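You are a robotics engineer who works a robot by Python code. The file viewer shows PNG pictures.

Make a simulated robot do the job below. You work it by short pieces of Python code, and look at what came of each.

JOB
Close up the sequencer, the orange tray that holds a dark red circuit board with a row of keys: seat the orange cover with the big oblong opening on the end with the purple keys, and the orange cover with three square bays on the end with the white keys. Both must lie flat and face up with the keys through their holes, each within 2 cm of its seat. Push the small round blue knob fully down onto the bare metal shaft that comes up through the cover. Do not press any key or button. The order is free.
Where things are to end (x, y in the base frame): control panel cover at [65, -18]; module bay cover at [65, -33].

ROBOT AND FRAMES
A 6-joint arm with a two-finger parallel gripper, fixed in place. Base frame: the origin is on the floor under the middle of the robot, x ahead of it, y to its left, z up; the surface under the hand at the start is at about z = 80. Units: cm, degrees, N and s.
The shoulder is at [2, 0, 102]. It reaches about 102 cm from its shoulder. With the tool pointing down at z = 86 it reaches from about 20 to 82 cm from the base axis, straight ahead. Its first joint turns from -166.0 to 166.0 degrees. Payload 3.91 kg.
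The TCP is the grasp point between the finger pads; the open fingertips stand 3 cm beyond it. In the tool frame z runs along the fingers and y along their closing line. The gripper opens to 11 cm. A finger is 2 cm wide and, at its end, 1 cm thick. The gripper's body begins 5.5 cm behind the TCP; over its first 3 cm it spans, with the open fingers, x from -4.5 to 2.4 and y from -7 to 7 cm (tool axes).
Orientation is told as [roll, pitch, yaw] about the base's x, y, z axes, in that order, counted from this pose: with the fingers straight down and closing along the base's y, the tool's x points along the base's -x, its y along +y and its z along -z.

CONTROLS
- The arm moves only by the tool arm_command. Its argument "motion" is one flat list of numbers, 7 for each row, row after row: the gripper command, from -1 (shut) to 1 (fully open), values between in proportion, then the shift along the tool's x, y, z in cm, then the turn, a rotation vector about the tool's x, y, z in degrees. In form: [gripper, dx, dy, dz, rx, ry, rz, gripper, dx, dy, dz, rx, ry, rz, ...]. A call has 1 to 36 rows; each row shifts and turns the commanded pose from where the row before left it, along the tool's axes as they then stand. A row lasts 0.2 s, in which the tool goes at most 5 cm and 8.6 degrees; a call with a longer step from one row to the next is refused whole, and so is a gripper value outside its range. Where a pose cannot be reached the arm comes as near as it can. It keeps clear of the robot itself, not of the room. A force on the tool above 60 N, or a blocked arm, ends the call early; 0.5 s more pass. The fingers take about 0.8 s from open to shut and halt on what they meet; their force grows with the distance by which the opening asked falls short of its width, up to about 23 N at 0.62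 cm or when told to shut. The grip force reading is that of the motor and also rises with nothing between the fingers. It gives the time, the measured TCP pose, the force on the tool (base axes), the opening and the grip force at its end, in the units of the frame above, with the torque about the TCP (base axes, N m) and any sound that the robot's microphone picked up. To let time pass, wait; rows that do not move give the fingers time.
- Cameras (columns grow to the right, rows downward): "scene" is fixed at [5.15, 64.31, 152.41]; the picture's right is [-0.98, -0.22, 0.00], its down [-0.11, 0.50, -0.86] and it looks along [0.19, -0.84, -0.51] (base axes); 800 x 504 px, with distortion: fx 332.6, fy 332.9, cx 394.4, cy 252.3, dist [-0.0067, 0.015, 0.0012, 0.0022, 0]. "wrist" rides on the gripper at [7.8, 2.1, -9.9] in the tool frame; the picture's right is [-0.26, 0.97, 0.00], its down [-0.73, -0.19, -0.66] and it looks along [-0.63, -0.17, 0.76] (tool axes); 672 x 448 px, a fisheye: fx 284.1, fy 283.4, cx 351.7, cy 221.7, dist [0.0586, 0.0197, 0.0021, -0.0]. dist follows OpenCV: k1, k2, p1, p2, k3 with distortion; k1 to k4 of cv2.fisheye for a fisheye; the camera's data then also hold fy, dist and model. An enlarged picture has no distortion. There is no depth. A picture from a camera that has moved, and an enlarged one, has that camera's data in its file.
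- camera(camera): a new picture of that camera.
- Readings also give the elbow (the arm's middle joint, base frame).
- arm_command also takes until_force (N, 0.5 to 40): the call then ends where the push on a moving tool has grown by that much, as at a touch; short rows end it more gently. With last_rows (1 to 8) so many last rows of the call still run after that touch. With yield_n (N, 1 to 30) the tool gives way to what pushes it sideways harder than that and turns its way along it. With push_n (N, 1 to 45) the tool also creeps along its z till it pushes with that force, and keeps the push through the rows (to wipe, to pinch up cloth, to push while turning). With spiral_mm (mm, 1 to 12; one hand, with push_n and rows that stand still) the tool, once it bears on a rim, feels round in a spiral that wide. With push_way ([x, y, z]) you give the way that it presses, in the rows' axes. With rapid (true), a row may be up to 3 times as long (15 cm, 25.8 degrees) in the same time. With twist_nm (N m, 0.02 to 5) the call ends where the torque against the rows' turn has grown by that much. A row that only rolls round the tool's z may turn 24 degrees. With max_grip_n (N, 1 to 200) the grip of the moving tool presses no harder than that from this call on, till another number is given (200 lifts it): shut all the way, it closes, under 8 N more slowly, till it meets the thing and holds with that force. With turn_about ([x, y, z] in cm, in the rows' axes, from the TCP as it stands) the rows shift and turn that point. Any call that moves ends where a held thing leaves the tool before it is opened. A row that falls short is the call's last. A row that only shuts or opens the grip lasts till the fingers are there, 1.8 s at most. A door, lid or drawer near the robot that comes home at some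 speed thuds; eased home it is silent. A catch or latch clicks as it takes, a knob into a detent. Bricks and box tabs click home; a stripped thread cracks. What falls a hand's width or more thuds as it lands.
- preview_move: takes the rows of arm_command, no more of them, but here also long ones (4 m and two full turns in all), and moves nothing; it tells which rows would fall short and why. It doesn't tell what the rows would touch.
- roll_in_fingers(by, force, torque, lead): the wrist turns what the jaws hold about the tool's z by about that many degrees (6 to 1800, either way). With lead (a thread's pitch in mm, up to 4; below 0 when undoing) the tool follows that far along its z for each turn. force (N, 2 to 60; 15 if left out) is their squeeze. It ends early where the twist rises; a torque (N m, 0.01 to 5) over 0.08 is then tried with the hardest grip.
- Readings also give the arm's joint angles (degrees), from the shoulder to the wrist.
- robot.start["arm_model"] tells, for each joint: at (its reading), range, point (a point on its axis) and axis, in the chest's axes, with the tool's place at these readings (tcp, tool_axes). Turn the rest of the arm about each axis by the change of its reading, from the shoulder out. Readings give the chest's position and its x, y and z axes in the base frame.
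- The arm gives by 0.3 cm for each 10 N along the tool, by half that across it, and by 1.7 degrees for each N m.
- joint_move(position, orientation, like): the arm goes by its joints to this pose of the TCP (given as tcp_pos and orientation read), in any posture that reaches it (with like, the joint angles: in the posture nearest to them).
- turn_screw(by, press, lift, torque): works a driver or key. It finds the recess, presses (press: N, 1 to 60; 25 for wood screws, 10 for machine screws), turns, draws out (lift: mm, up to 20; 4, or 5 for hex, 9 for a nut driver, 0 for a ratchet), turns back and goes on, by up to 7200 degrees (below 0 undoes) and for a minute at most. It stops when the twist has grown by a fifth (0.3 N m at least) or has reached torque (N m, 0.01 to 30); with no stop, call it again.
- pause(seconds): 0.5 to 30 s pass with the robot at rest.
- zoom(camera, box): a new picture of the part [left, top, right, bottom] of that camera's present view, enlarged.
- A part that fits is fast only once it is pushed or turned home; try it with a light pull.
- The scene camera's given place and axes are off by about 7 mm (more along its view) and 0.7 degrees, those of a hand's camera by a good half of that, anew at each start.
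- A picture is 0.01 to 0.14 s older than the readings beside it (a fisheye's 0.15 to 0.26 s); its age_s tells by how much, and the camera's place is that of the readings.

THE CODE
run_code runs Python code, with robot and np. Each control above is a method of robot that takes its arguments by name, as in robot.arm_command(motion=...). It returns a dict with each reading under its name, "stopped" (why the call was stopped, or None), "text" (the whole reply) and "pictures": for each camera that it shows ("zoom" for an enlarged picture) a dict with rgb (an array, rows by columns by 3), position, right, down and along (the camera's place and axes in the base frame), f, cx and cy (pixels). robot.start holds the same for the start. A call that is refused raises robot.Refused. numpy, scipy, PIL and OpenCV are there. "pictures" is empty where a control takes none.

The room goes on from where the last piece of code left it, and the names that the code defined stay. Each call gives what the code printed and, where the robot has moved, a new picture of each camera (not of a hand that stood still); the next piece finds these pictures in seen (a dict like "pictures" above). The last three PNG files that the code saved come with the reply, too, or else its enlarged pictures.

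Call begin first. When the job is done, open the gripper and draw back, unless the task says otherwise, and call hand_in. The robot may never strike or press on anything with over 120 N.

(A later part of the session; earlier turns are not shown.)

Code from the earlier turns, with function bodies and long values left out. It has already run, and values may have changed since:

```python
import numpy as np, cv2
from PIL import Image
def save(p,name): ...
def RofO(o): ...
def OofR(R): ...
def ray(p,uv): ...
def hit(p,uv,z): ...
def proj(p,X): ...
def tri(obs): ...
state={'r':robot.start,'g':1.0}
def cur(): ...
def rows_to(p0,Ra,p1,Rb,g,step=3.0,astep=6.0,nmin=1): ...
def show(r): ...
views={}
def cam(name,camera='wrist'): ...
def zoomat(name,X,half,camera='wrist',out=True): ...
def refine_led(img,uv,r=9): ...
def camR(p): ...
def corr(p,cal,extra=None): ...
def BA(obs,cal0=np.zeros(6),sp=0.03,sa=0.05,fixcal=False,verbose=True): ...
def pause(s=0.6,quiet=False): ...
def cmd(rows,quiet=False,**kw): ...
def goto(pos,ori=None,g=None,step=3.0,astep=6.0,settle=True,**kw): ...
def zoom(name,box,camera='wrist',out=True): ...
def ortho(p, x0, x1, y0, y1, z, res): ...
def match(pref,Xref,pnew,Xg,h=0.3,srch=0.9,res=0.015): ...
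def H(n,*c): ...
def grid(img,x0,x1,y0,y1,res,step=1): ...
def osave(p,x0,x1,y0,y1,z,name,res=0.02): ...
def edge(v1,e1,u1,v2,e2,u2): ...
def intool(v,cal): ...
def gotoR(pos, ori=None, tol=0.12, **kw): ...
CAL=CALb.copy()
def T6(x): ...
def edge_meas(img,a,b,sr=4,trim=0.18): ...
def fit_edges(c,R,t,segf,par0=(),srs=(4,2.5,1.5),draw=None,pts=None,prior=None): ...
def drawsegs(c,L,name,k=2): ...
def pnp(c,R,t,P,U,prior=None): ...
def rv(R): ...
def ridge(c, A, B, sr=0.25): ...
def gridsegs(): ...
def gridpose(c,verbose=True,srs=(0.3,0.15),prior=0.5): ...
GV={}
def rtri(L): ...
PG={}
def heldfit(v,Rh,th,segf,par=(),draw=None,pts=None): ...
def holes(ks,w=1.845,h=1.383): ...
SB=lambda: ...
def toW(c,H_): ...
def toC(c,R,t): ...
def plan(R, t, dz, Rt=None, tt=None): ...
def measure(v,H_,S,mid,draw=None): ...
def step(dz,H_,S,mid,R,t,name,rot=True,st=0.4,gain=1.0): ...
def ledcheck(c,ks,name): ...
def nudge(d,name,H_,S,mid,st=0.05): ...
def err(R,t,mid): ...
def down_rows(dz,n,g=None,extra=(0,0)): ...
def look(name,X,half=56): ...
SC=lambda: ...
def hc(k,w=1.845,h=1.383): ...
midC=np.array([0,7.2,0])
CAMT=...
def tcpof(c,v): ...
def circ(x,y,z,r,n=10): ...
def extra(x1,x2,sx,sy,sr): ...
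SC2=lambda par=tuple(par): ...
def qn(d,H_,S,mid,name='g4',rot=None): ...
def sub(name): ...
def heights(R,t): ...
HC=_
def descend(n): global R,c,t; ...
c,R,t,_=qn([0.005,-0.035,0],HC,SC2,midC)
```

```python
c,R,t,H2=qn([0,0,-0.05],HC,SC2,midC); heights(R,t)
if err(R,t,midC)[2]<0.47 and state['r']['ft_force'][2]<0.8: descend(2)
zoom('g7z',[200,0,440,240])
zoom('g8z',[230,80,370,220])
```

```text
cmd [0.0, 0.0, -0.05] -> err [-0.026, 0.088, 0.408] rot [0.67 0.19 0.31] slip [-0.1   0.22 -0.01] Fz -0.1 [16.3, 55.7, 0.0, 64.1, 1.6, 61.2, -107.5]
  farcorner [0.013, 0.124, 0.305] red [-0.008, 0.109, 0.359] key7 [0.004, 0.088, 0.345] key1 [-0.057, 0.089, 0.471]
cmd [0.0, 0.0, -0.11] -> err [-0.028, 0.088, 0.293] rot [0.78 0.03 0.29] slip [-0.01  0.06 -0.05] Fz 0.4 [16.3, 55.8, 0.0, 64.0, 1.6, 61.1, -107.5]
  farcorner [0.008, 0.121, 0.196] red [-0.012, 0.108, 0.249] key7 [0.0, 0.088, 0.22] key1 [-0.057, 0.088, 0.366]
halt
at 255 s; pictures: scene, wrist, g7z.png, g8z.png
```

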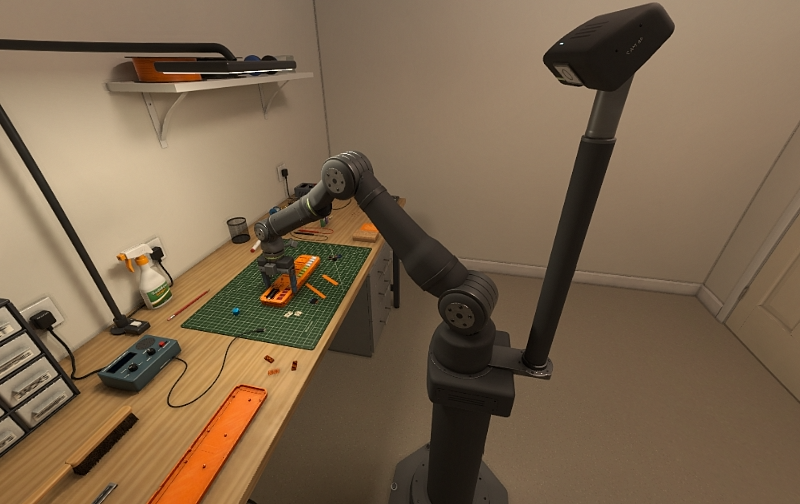

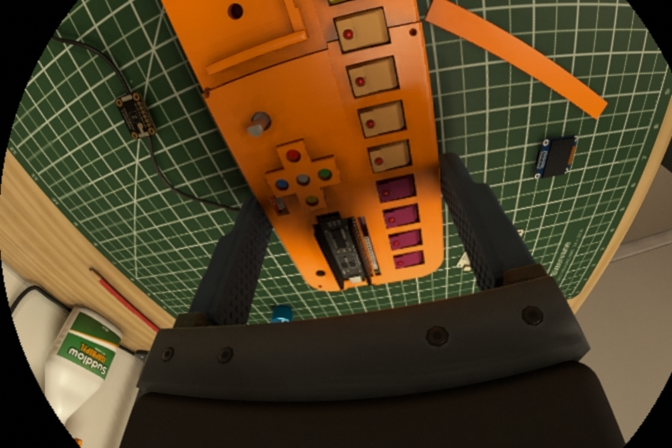

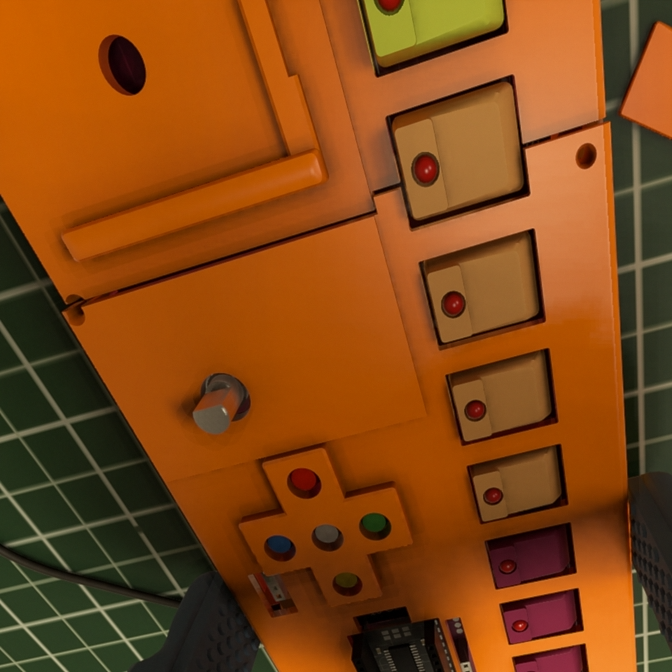

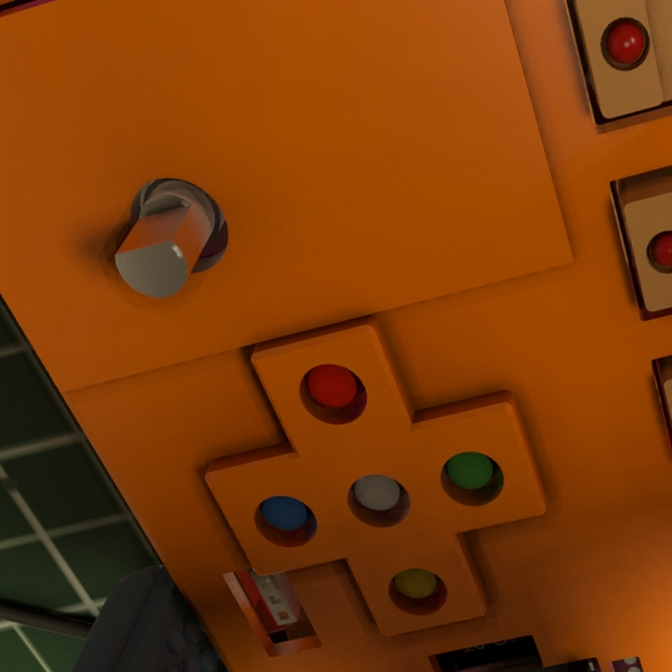

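```python
def ledoff(c,ks):
    out=[]
    for k in ks:
        X=PG['L%d'%k]; O=ortho(c,X[0]-0.4,X[0]+0.4,X[1]-0.4,X[1]+0.4,X[2],0.005).astype(float)
        m=((O[...,1]<0.3*O[...,0])&(O[...,2]<0.3*O[...,0])&(O[...,0]>40)).astype(np.uint8)
        yy,xx=np.mgrid[:m.shape[0],:m.shape[1]]; m[np.hypot(yy-80,xx-80)>55]=0
        m=cv2.morphologyEx(m,cv2.MORPH_CLOSE,np.ones((21,21),np.uint8)); ys,xs=np.nonzero(m)
        out.append([round(0.4-ys.mean()*0.005,3),round(0.4-xs.mean()*0.005,3)] if len(ys) else None)
    return np.array(out).tolist()
print('now',ledoff(c,[9,8,7,6,5]))
print('before',ledoff(gridpose(corr(views['g2'],CAL),srs=(0.4,0.2,0.12),verbose=False),[9,8,7]))
for i in range(5):
    if err(R,t,midC)[1]<0.04: break
    c,R,t,_=qn([0.005,-0.025,0],HC,SC2,midC); heights(R,t)
print('now',ledoff(c,[9,8,7,6,5]))
zoom('g7z',[200,0,440,240])
```

```text
now [[-0.012, 0.073], [-0.013, 0.072], [-0.018, 0.052], [-0.011, 0.037], [-0.012, 0.085]]
before [[-0.013, 0.014], [-0.009, 0.012], [-0.004, -0.004]]
cmd [0.005, -0.025, 0.0] -> err [0.025, 0.088, 0.289] rot [ 0.75 -0.14  0.29] slip [-0.03 -0.1  -0.05] Fz 0.2 [16.3, 55.8, 0.0, 64.0, 1.6, 61.1, -107.5]
  farcorner [0.062, 0.12, 0.214] red [0.042, 0.107, 0.257] key7 [0.054, 0.088, 0.218] key1 [-0.004, 0.088, 0.359]
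cmd [0.005, -0.025, 0.0] -> err [0.043, -0.012, 0.384] rot [0.64 0.44 0.35] slip [-0.15  0.47  0.01] Fz 0.0 [16.4, 55.8, 0.0, 63.9, 1.6, 61.3, -107.6]
  farcorner [0.086, 0.028, 0.255] red [0.062, 0.012, 0.319] key7 [0.077, -0.012, 0.324] key1 [0.01, -0.012, 0.444]
now [[0.013, 0.061], [0.017, 0.057], [0.012, 0.046], [0.012, 0.029], [0.019, 0.076]]
at 258 s; pictures: scene, wrist, g7z.png
```

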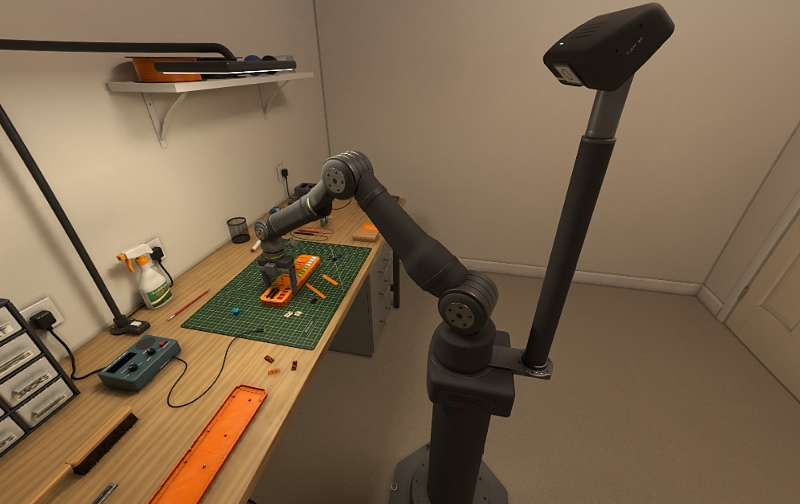

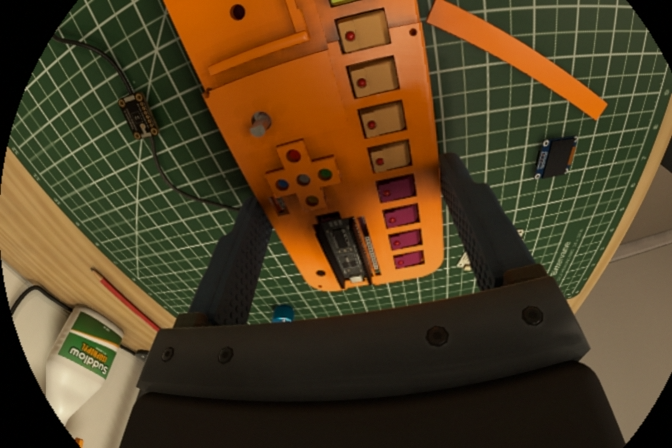

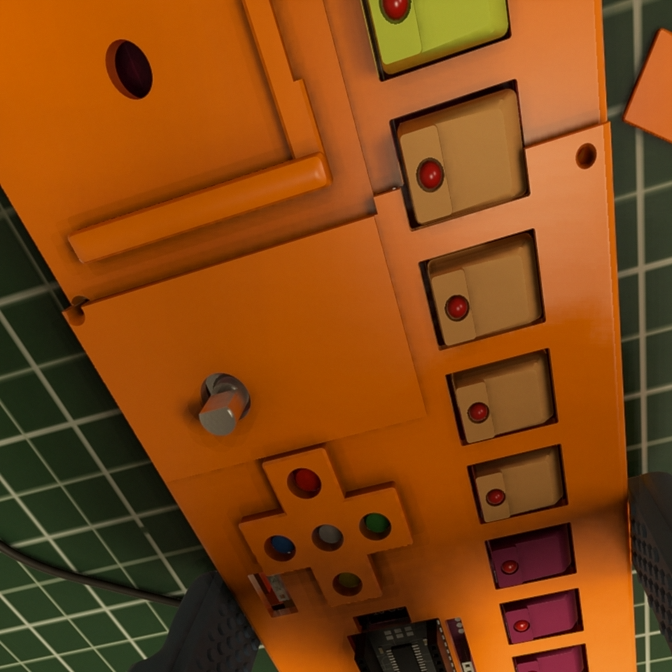

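```python
c,R,t,_=qn([-0.025,0.0,-0.06],HC,SC2,midC); heights(R,t); print('led',ledoff(c,[9,8,7]))
for i in range(2):
    if state['r']['ft_force'][2]>0.9 or err(R,t,midC)[2]<0.14: break
    c,R,t,_=qn([0,0,-0.1],HC,SC2,midC); heights(R,t); print('led',ledoff(c,[9,8,7]))
zoom('g7z',[200,0,440,240])
zoomat('s4',[65,-20,82],35,camera='scene')
```

```text
cmd [-0.025, 0.0, -0.06] -> err [0.045, -0.017, 0.329] rot [0.39 0.12 0.31] slip [-0.19  0.14 -0.04] Fz 1.4 [16.3, 55.9, 0.0, 63.9, 1.4, 61.2, -107.5]
  farcorner [0.086, 0.018, 0.268] red [0.063, 0.004, 0.3] key7 [0.076, -0.018, 0.293] key1 [0.015, -0.017, 0.366]
led [[0.013, 0.053], [0.015, 0.052], [0.012, 0.032]]
at 259 s; pictures: scene, wrist, g7z.png, s4.png
```

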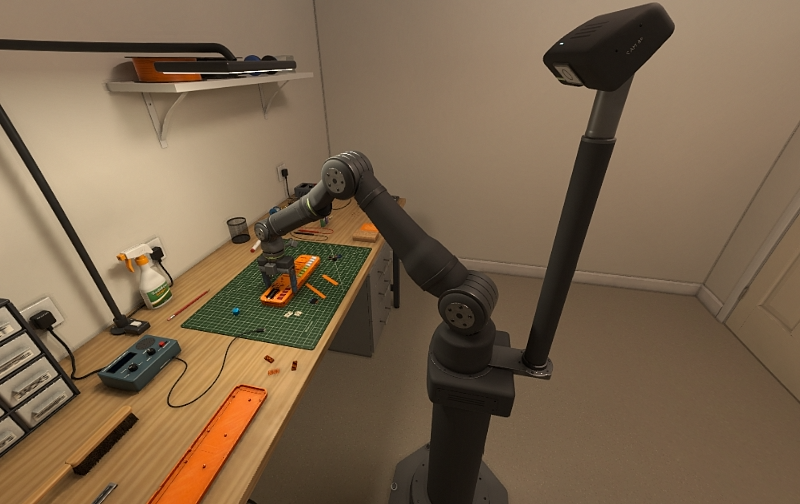

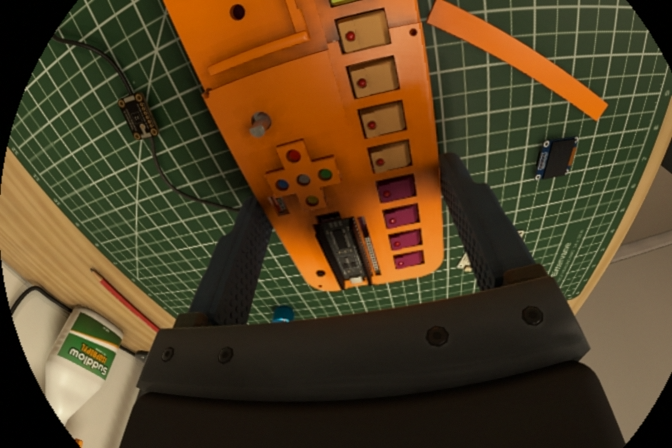

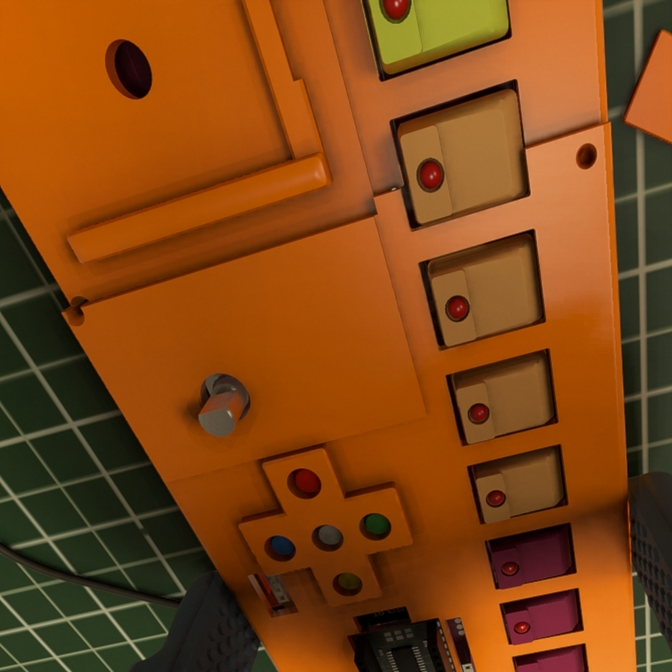

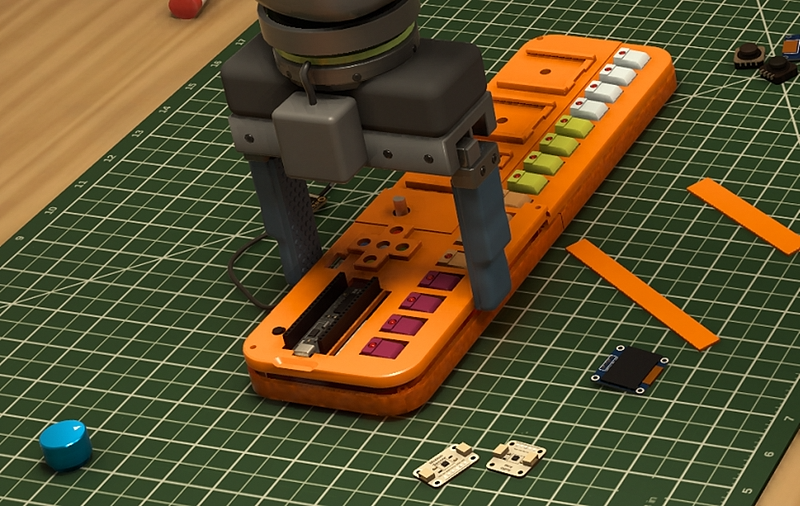

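```python
c,R,t,_=qn([0.0,0.05,0.06],HC,SC2,midC); heights(R,t); print('led',ledoff(c,[9,8,7]))
for i in range(3):
    if err(R,t,midC)[1]>0.05: break
    c,R,t,_=qn([0,0.025,0],HC,SC2,midC); heights(R,t); print('led',ledoff(c,[9,8,7]))
zoom('g7z',[200,0,440,240])
```

```text
cmd [0.0, 0.05, 0.06] -> err [0.043, -0.017, 0.324] rot [0.36 0.17 0.31] slip [-0.24  0.18 -0.04] Fz 1.4 [16.3, 55.9, 0.0, 63.9, 1.4, 61.2, -107.5]
  farcorner [0.083, 0.017, 0.26] red [0.061, 0.003, 0.292] key7 [0.073, -0.018, 0.29] key1 [0.012, -0.016, 0.358]
led [[0.012, 0.053], [0.015, 0.052], [0.01, 0.033]]
cmd [0.0, 0.025, 0.0] -> err [0.021, 0.072, 0.298] rot [ 0.53 -0.03  0.28] slip [-0.25 -0.01 -0.05] Fz -0.4 [16.3, 55.8, 0.0, 64.0, 1.6, 61.1, -107.5]
  farcorner [0.057, 0.104, 0.237] red [0.037, 0.091, 0.272] key7 [0.049, 0.072, 0.248] key1 [-0.006, 0.073, 0.348]
led [[0.012, 0.057], [0.017, 0.053], [0.005, 0.04]]
at 261 s; pictures: scene, wrist, g7z.png
```

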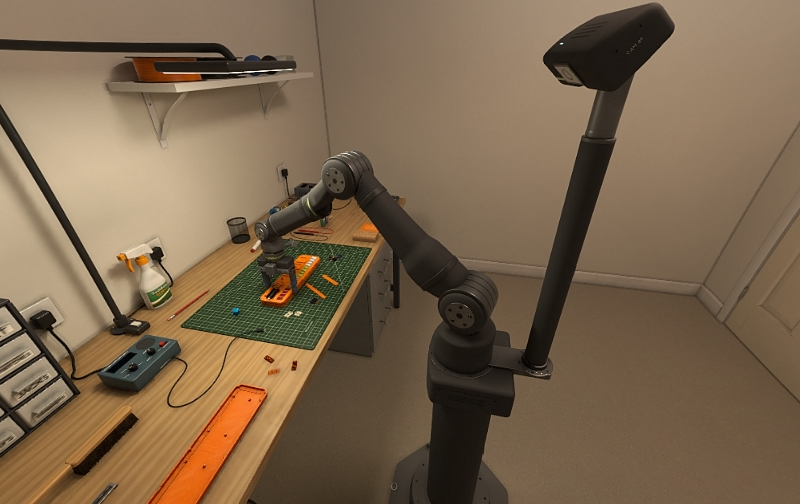

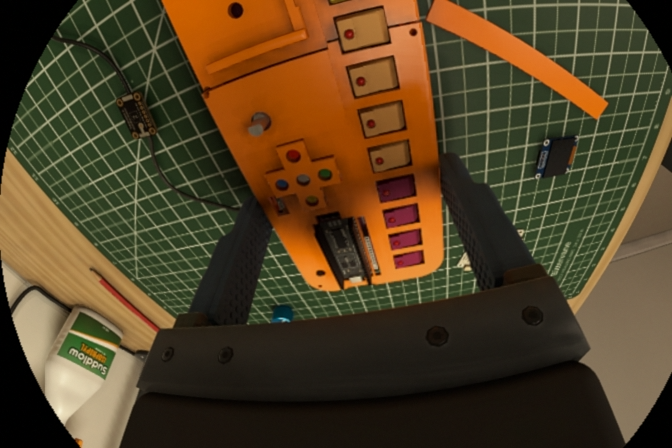

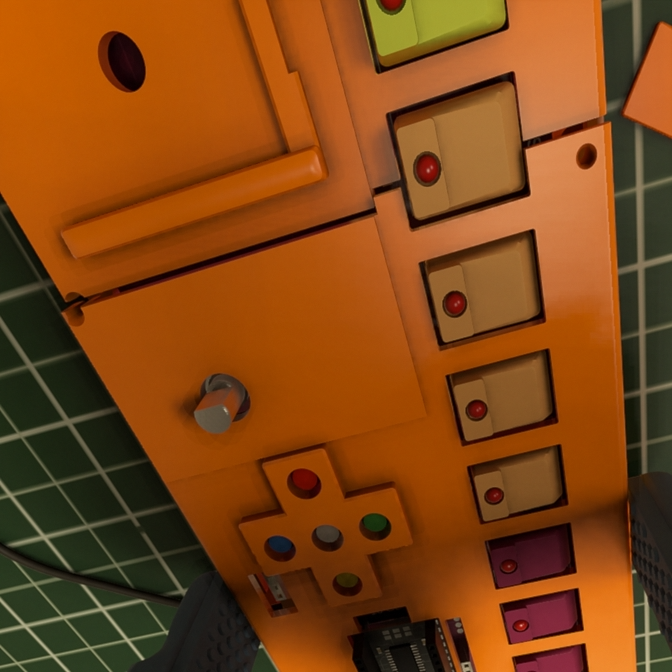

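```python
c,R,t,_=qn([0.0,0.02,-0.11],HC,SC2,midC); heights(R,t); print('led',ledoff(c,[9,8,7]))
for i in range(3):
    if state['r']['ft_force'][2]>0.9 or err(R,t,midC)[2]<0.06 or err(R,t,midC)[1]<0.04: break
    c,R,t,_=qn([0,0,-0.09],HC,SC2,midC); heights(R,t); print('led',ledoff(c,[9,8,7]))
zoom('g7z',[200,0,440,240])
zoomat('s4',[65,-20,82],35,camera='scene')
```

```text
cmd [0.0, 0.02, -0.11] -> err [0.022, 0.073, 0.189] rot [ 0.64 -0.29  0.24] slip [-0.14 -0.25 -0.08] Fz -0.5 [16.3, 55.9, 0.0, 64.0, 1.6, 61.0, -107.5]
  farcorner [0.052, 0.1, 0.145] red [0.035, 0.089, 0.174] key7 [0.045, 0.073, 0.128] key1 [-0.002, 0.073, 0.249]
led [[0.006, 0.058], [0.01, 0.053], [-0.004, 0.042]]
cmd [0.0, 0.0, -0.09] -> err [0.02, 0.072, 0.12] rot [ 0.96 -0.62  0.19] slip [ 0.16 -0.53 -0.13] Fz 0.9 [16.3, 56.0, 0.0, 64.0, 1.6, 60.9, -107.6]
  farcorner [0.044, 0.092, 0.076] red [0.03, 0.084, 0.111] key7 [0.039, 0.072, 0.029] key1 [0.0, 0.072, 0.211]
led [[0.006, 0.06], [0.008, 0.056], [-0.002, 0.043]]
cmd [0.0, 0.0, -0.09] -> err [0.019, 0.073, 0.118] rot [ 0.99 -0.63  0.18] slip [ 0.18 -0.55 -0.13] Fz -0.5 [16.3, 56.0, 0.0, 64.0, 1.6, 60.9, -107.6]
  farcorner [0.043, 0.093, 0.073] red [0.03, 0.085, 0.109] key7 [0.038, 0.073, 0.025] key1 [0.001, 0.073, 0.211]
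led [[0.006, 0.059], [0.008, 0.056], [-0.002, 0.043]]
cmd [0.0, 0.0, -0.09] -> err [0.019, 0.07, 0.054] rot [ 0.55 -0.14  0.2 ] slip [-0.26  0.01 -0.08] Fz 1.7 [16.3, 56.0, 0.0, 64.1, 1.7, 60.8, -107.6]
  farcorner [0.045, 0.092, 0.003] red [0.03, 0.083, 0.033] key7 [0.038, 0.07, 0.002] key1 [-0.001, 0.071, 0.105]
led [[0.01, 0.059], [0.012, 0.055], [0.001, 0.045]]
at 266 s; pictures: scene, wrist, g7z.png, s4.png
```

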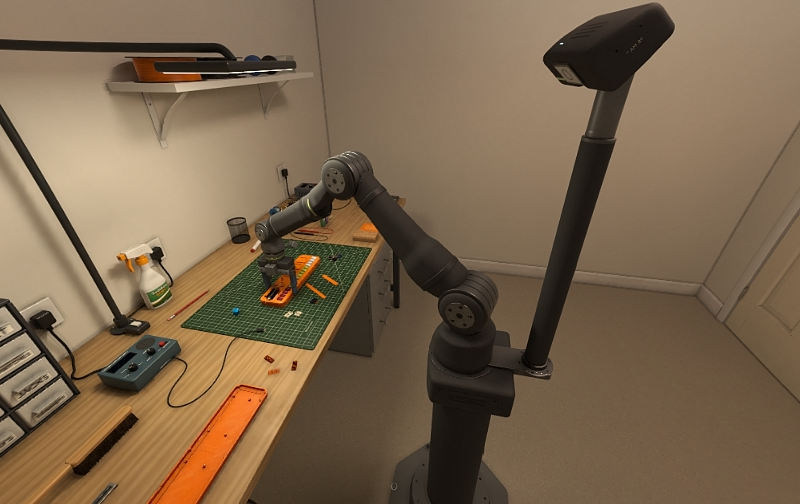

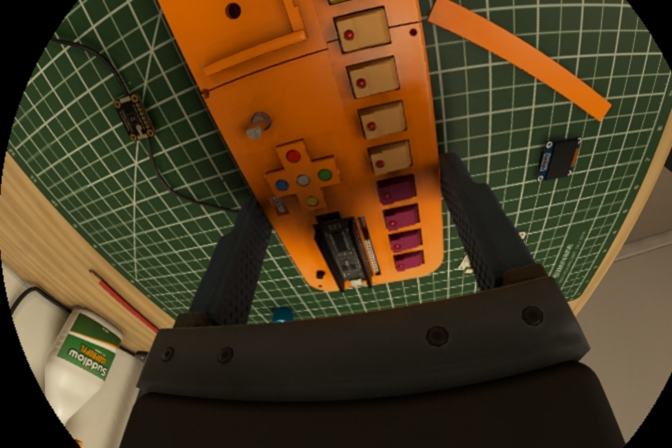

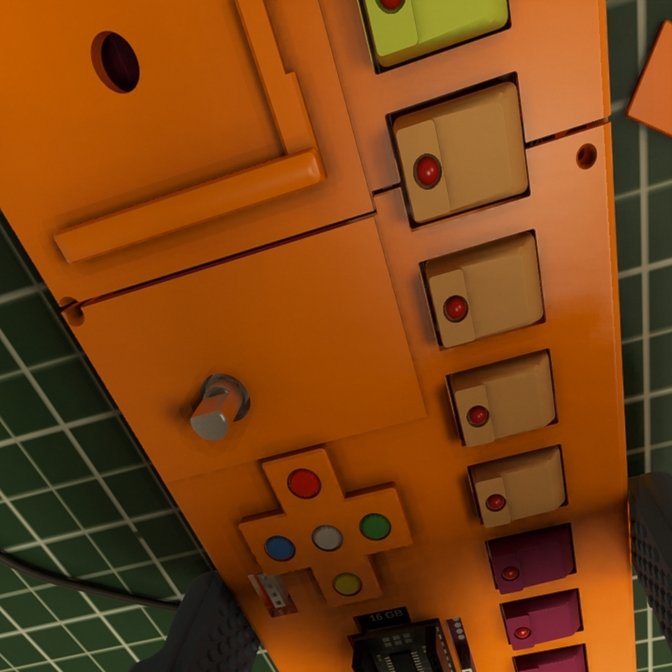

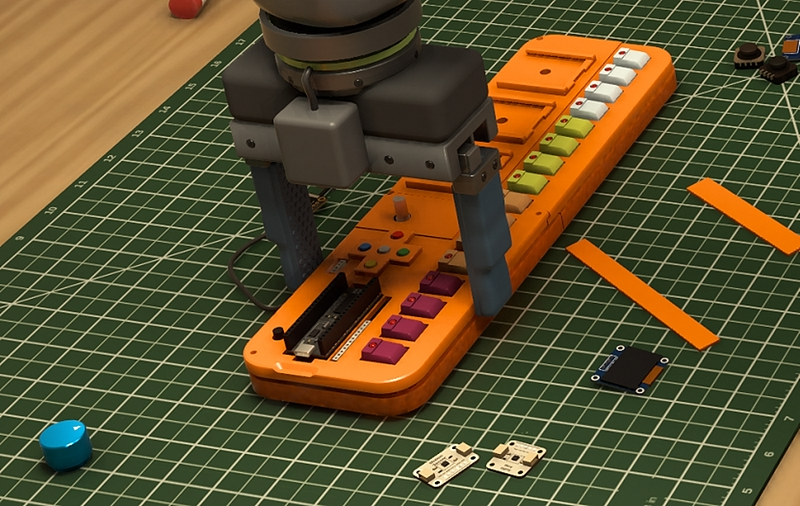

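```python
r=cmd([[0.85,0,0,0,0,0,0]]*4)
pause(0.6)
goto(state['cp']+[0,0,2.5],step=0.5)
goto([67.5,-20,89],[0,0,90],g=1.0)
look('v2',[67.93,-22.0,83.0],56)
save(views['v2w'],'a.png')
zoomat('s4',[65,-20,82],35,camera='scene')
print(ledoff(GV['v2w'],[9,8,7,6]))
```

```text
t 267.4 pos [65.57, -18.1, 84.64] ori [0.4, -1.6, 90.4] F [-0.3, -0.4, -0.1] T [-0.05, -0.01, 0.01] w 10.24 gf 0.1 stop None
t 268.0 pos [65.57, -18.1, 84.63] ori [0.4, -1.6, 90.4] F [0.0, -0.6, 0.5] T [-0.01, 0.0, -0.03] w 10.24 gf 0.0 stop None
t 270.0 pos [65.32, -18.03, 87.24] ori [0.4, -1.6, 90.4] F [-0.1, -0.4, 0.2] T [0.01, 0.0, -0.03] w 10.24 gf 0.2 stop None
t 271.7 pos [67.38, -20.12, 89.26] ori [0.0, -0.3, 90.1] F [-0.1, -0.2, -0.1] T [-0.03, 0.02, -0.03] w 11.0 gf 0.1 stop None
grid n 484 med res 0.07 corr [-0.14 -0.05  0.07  0.01  0.11 -0.05]
[[-0.022, 0.145], [0.013, 0.137], [0.043, 0.126], [0.086, 0.124]]
at 272 s; pictures: scene, wrist, v2.png, a.png, s4.png
```

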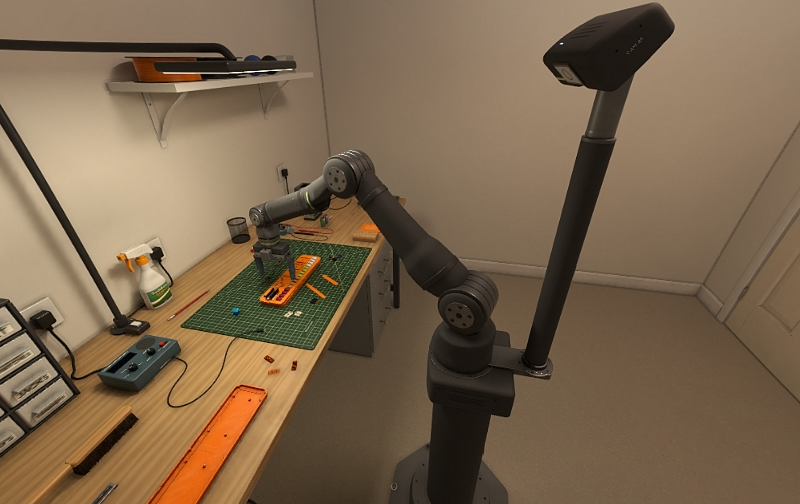

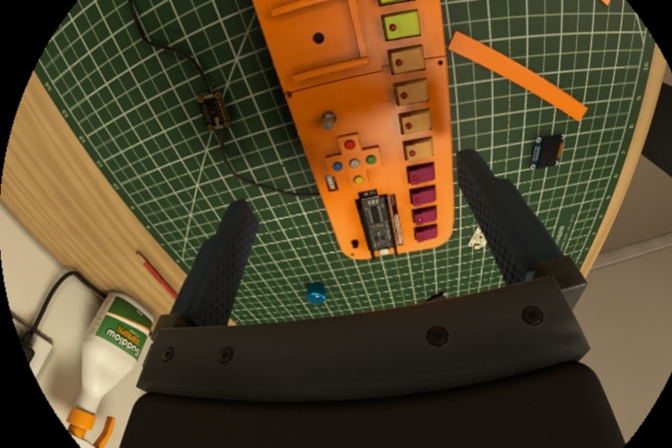

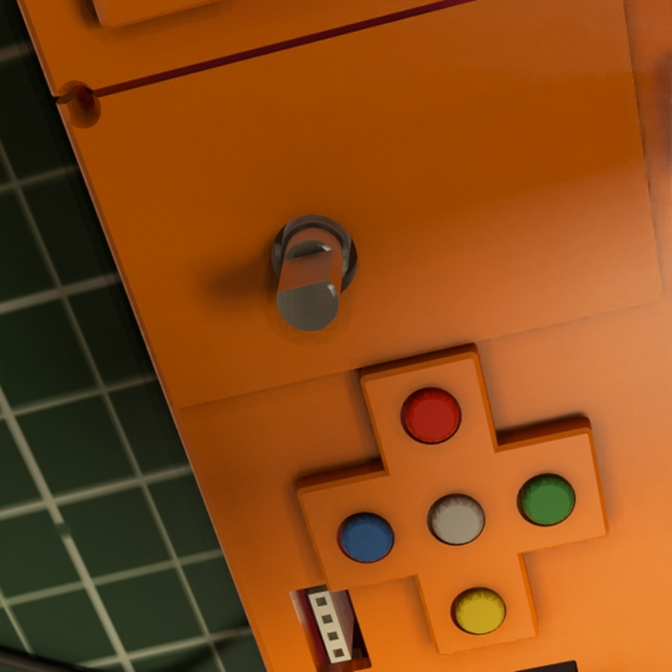

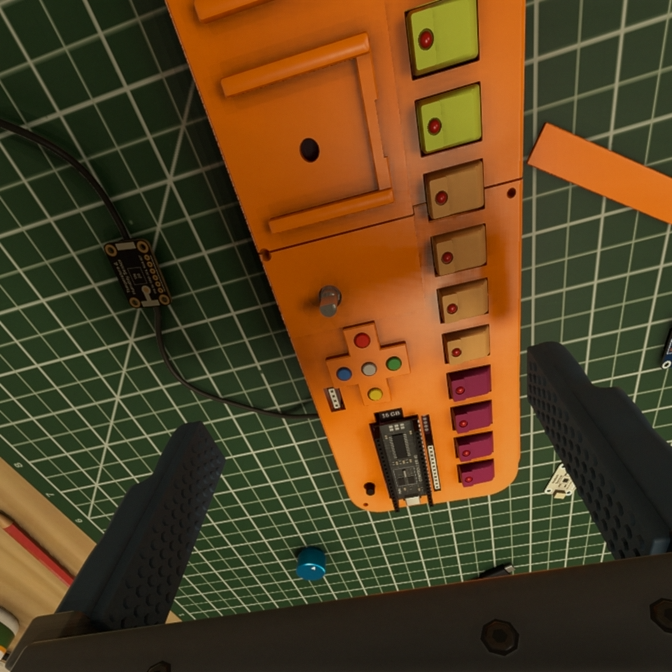

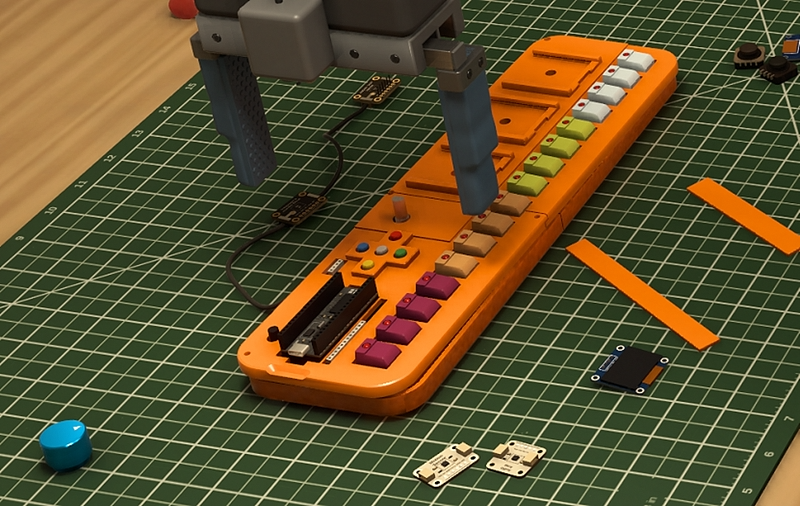

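```python
zoomat('s5',[63,-12,81.5],18,camera='scene')
goto([67,-17,90],[0,0,0]); look('v3',[63,-14,82],90)
goto([67,-36,90],[0,0,0]); look('v4',[63,-37,82],90)
print(ledoff(GV['v4w'],[16,15,14,13,12,11,10]))
print(ledoff(GV['v3w'],[5,6,7,8]))
```

```text
t 276.0 pos [67.04, -17.33, 90.24] ori [0.0, -0.2, -0.1] F [0.0, 0.2, 0.4] T [0.01, 0.0, -0.03] w 11.0 gf 0.1 stop None
grid n 511 med res 0.07 corr [ 0.13 -0.04 -0.06  0.1  -0.08  0.06]
t 278.5 pos [66.83, -36.26, 90.04] ori [0.0, -0.2, -0.1] F [0.2, -0.4, 0.1] T [0.01, 0.03, -0.01] w 11.0 gf 0.0 stop None
grid n 467 med res 0.07 corr [-0.09 -0.09 -0.01  0.08 -0.07  0.1 ]
[[-0.213, 0.112], [-0.2, 0.119], [-0.176, 0.116], [-0.149, 0.112], [-0.122, 0.123], [-0.094, 0.138], [-0.067, 0.144]]
[[0.106, 0.142], [0.088, 0.135], [0.057, 0.134], [0.026, 0.148]]
at 278 s; pictures: scene, wrist, s5.png, v3.png, v4.png
```

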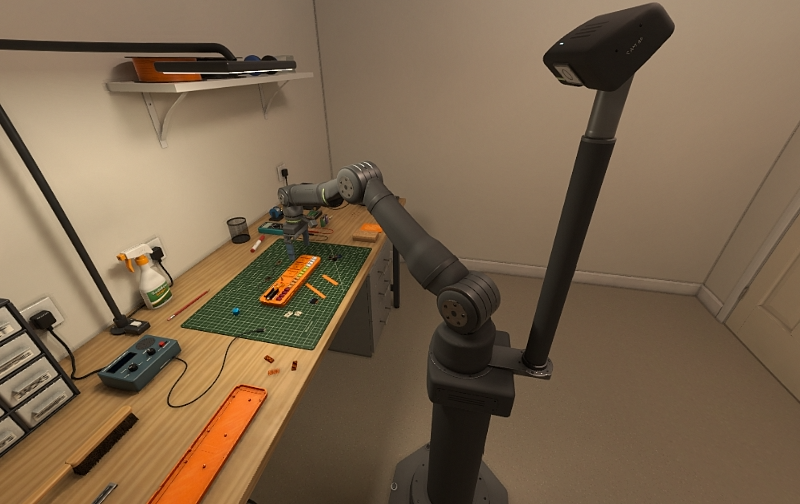

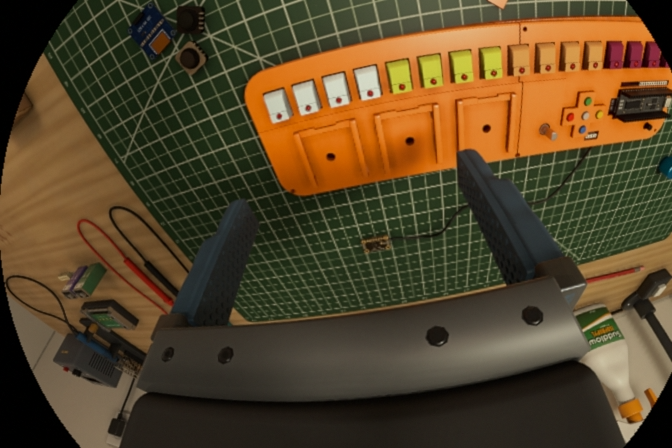

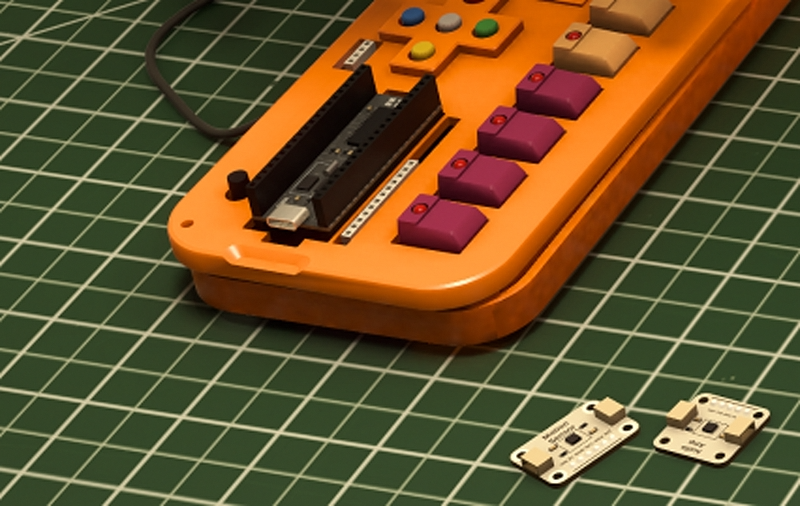

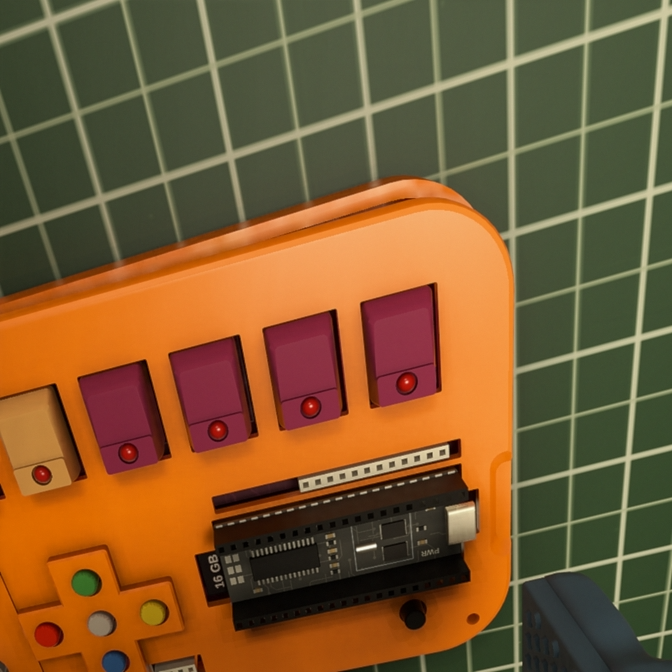

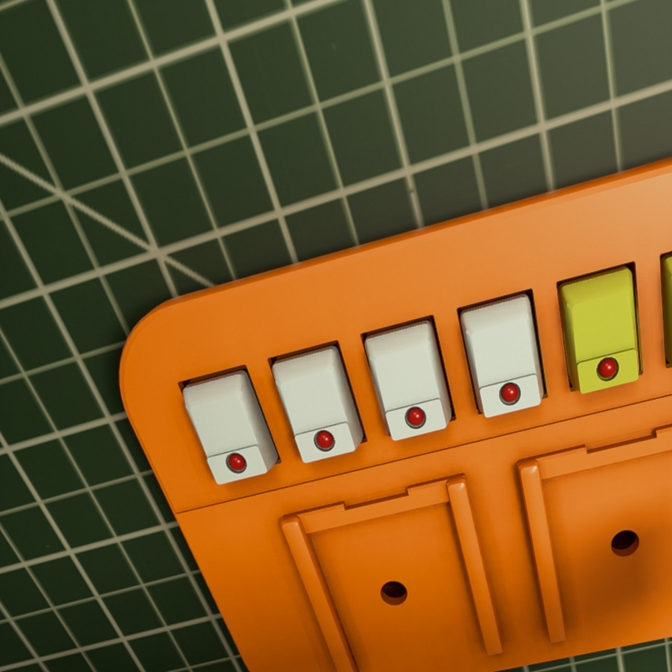

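```python
goto([65.5,-14.2,89],[0,0,-90]); look('v5',[65,-14,82],100)
def hmap(v1,v2,pts,h=0.45):
    for n,(x,y) in pts.items():
        best=[]
        for z in np.arange(82.0,83.0,0.02):
            A=ortho(GV[v1],x-h,x+h,y-h,y+h,z,0.015).astype(np.float32); B=ortho(GV[v2],x-h,x+h,y-h,y+h,z,0.015).astype(np.float32)
            best.append((cv2.matchTemplate(A[...,0],B[...,0],cv2.TM_CCOEFF_NORMED)[0,0],z))
        print(n,np.round(max(best),2))
ims=[np.array(grid(ortho(GV[v],60,71,-27,-9.5,82.39,0.02),60,71,-27,-9.5,0.02)) for v in ['v3w','v5w']]
Image.fromarray(np.vstack(ims)).save('a.png')
hmap('v3w','v5w',dict(F=(69.55,-11.5),rib=(65.6,-15.8)),0.35)
hmap('v2w','v5w',dict(F=(69.55,-11.5),B=(61.35,-24.7)),0.35)
hmap('v2w','v4w',dict(H1=(67.3,-27.4),B=(61.35,-24.7)),0.4)
```

```text
t 282.7 pos [65.51, -14.33, 89.2] ori [0.2, 0.1, -90.2] F [-1.0, 0.2, 0.4] T [0.0, -0.02, 0.01] w 11.0 gf 0.0 stop None
grid n 526 med res 0.09 corr [ 0.09  0.13  0.01 -0.13 -0.07 -0.02]
F [ 0.91 82.38]
rib [ 0.65 82.32]
F [ 0.94 82.38]
B [ 0.83 82.38]
H1 [ 0.99 82.48]
B [ 1.   82.98]
at 283 s; pictures: scene, wrist, v5.png, a.png
```

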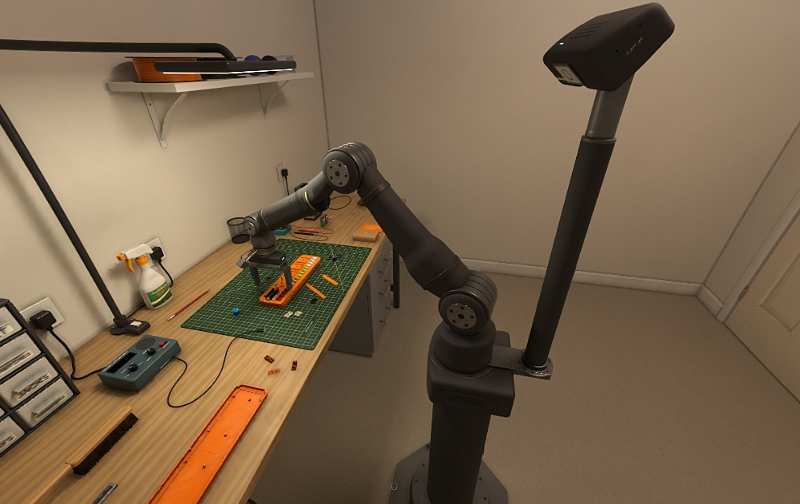

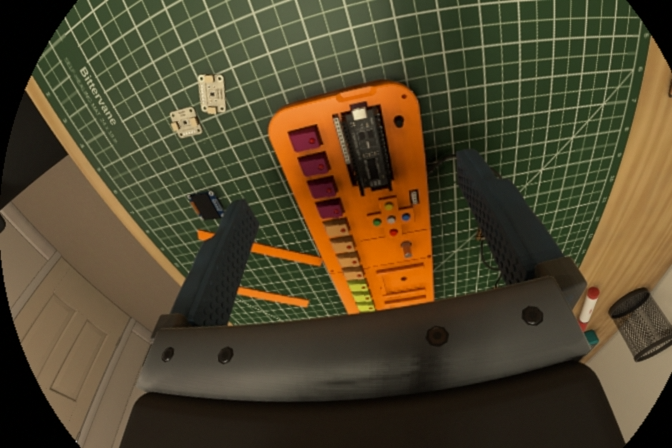

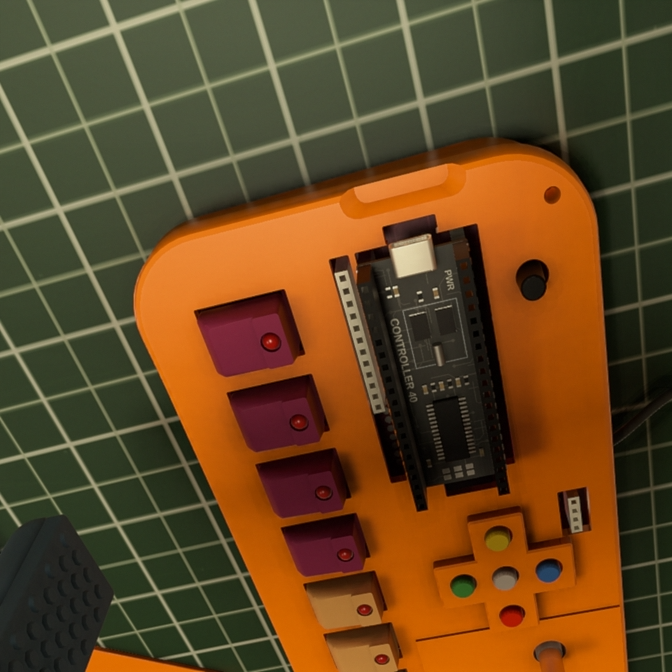

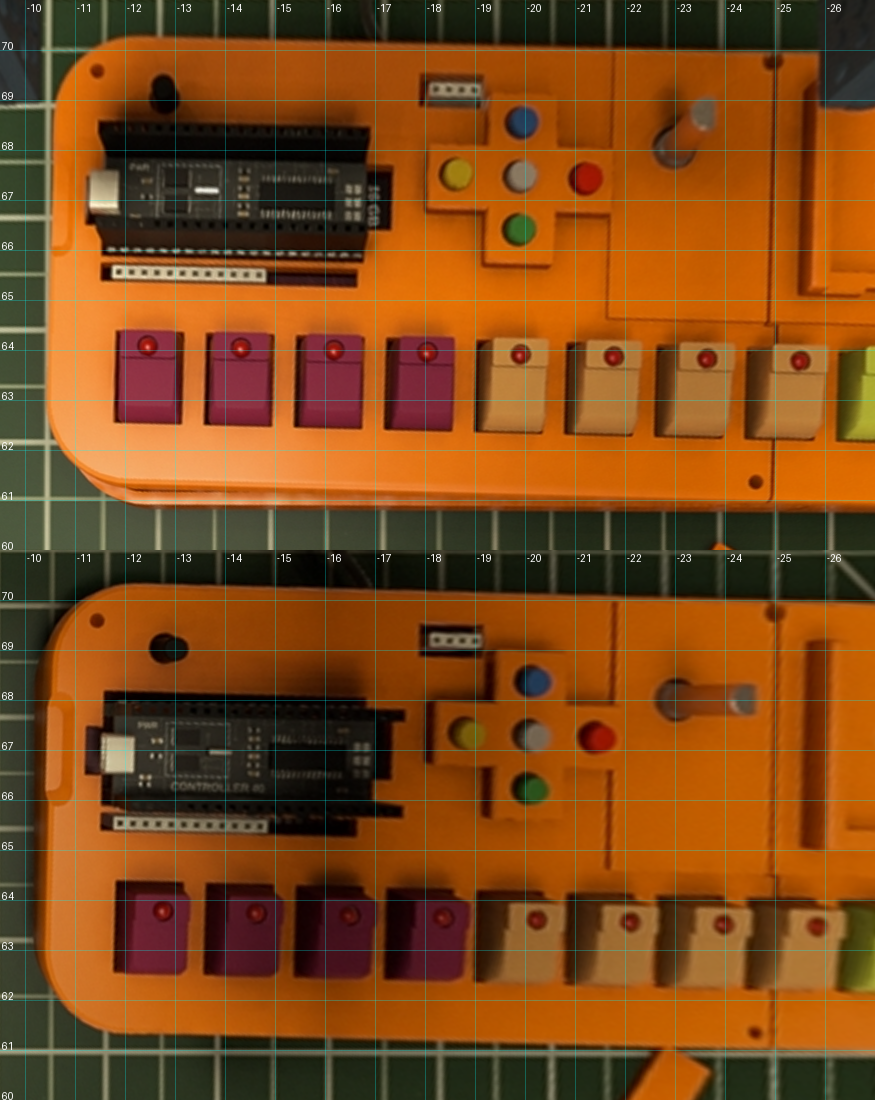

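```python
def tcpnow(name='tmp'):
    zoom(name,[170,0,510,340],out=False)
    c=gridpose(corr(views[name],CAL),srs=(0.4,0.2,0.12),verbose=False); GV[name]=c
    Rct=views[name]['tcp'][1].T@camR(corr(views[name],CAL))
    return c,c['position']-views[name]['tcp'][1]@CAMT
goto([65.5,-14.1,86.5],[0,0,-90],g=0.93,step=1.0)
c,tc=tcpnow(); print(tc)
goto(state['cp']+[65.52-tc[0],0,-1.0],None,step=0.4)
r=cmd(down_rows(1.45,10),until_force=2.5)
pause(0.6)
c,tc=tcpnow(); print(tc); save(views['tmp'],'a.png')
zoomat('s5',[65,-14,81.5],25,camera='scene')
```

```text
t 284.4 pos [65.46, -14.14, 86.64] ori [0.2, 0.1, -90.2] F [-0.4, -0.1, -0.5] T [-0.01, 0.02, 0.0] w 10.58 gf 0.1 stop None
[ 65.63 -14.24  86.69]
t 286.0 pos [65.44, -14.28, 85.71] ori [0.2, 0.1, -90.2] F [-0.1, -0.2, -0.7] T [0.03, 0.02, 0.01] w 10.58 gf 0.1 stop None
t 288.4 pos [65.48, -14.2, 84.24] ori [0.2, 0.1, -90.2] F [-0.2, 0.3, 0.6] T [-0.02, 0.03, 0.03] w 10.58 gf 0.0 stop None
t 289.0 pos [65.49, -14.2, 84.23] ori [0.2, 0.1, -90.2] F [0.0, 0.7, -0.3] T [0.02, -0.02, 0.0] w 10.58 gf 0.0 stop None
[ 65.55 -14.26  84.26]
at 289 s; pictures: scene, wrist, a.png, s5.png
```

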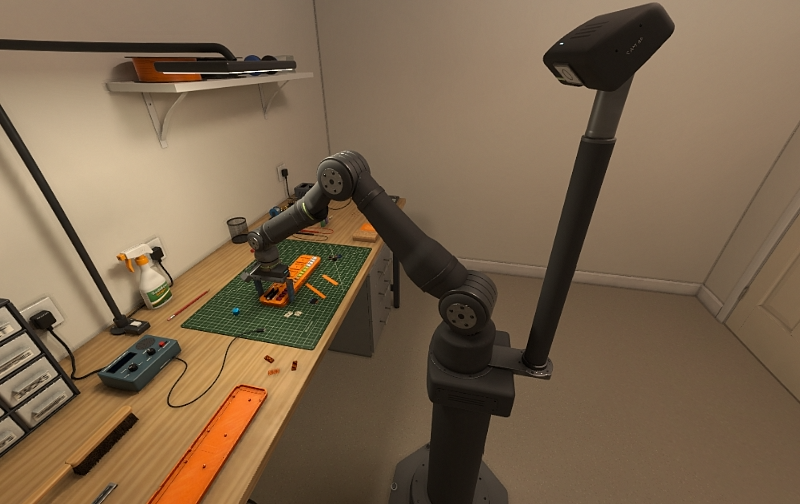

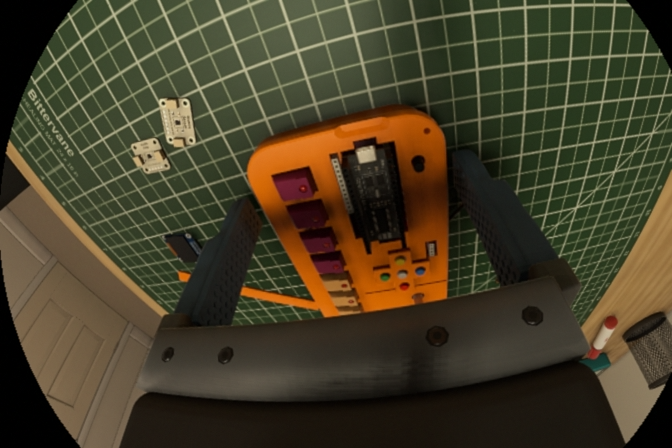

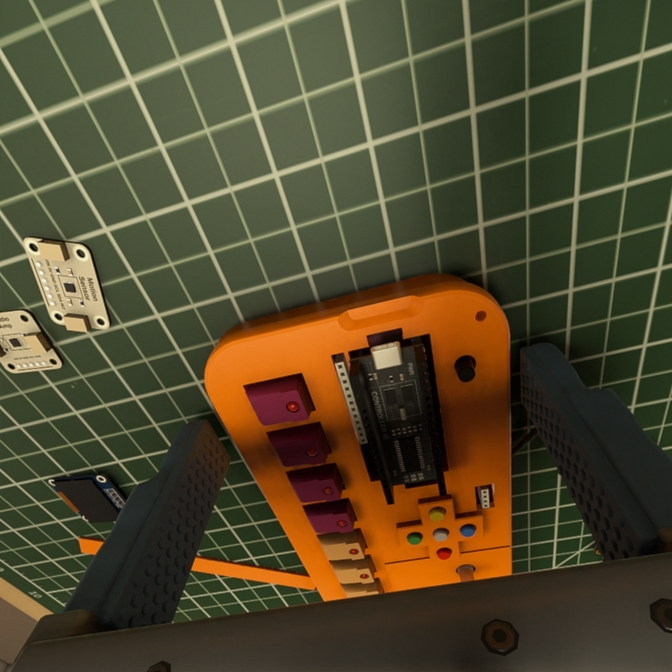

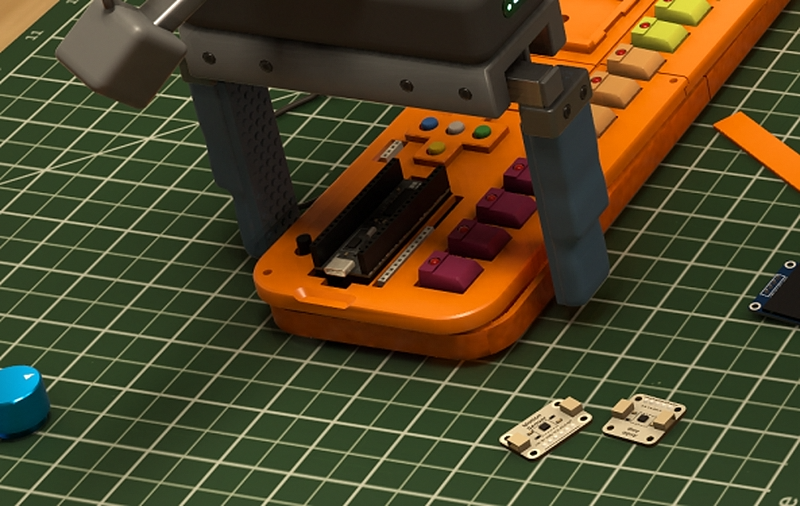

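```python
r=cmd([[-1,0,0,0,0,0,0]]*5,max_grip_n=4)
pause(1.0)
c,tc=tcpnow(); print(tc); save(views['tmp'],'a.png')
zoomat('s5',[65,-22,81.5],40,camera='scene')
```

```text
t 291.8 pos [65.49, -14.2, 84.24] ori [0.2, 0.1, -90.2] F [0.2, 0.3, 0.0] T [-0.02, 0.04, 0.0] w 9.04 gf 5.5 stop None
t 292.8 pos [65.49, -14.2, 84.24] ori [0.2, 0.1, -90.2] F [-0.9, 0.3, 0.6] T [-0.02, -0.01, 0.0] w 9.04 gf 4.9 stop None
[ 65.55 -14.26  84.27]
at 293 s; pictures: scene, wrist, a.png, s5.png
```

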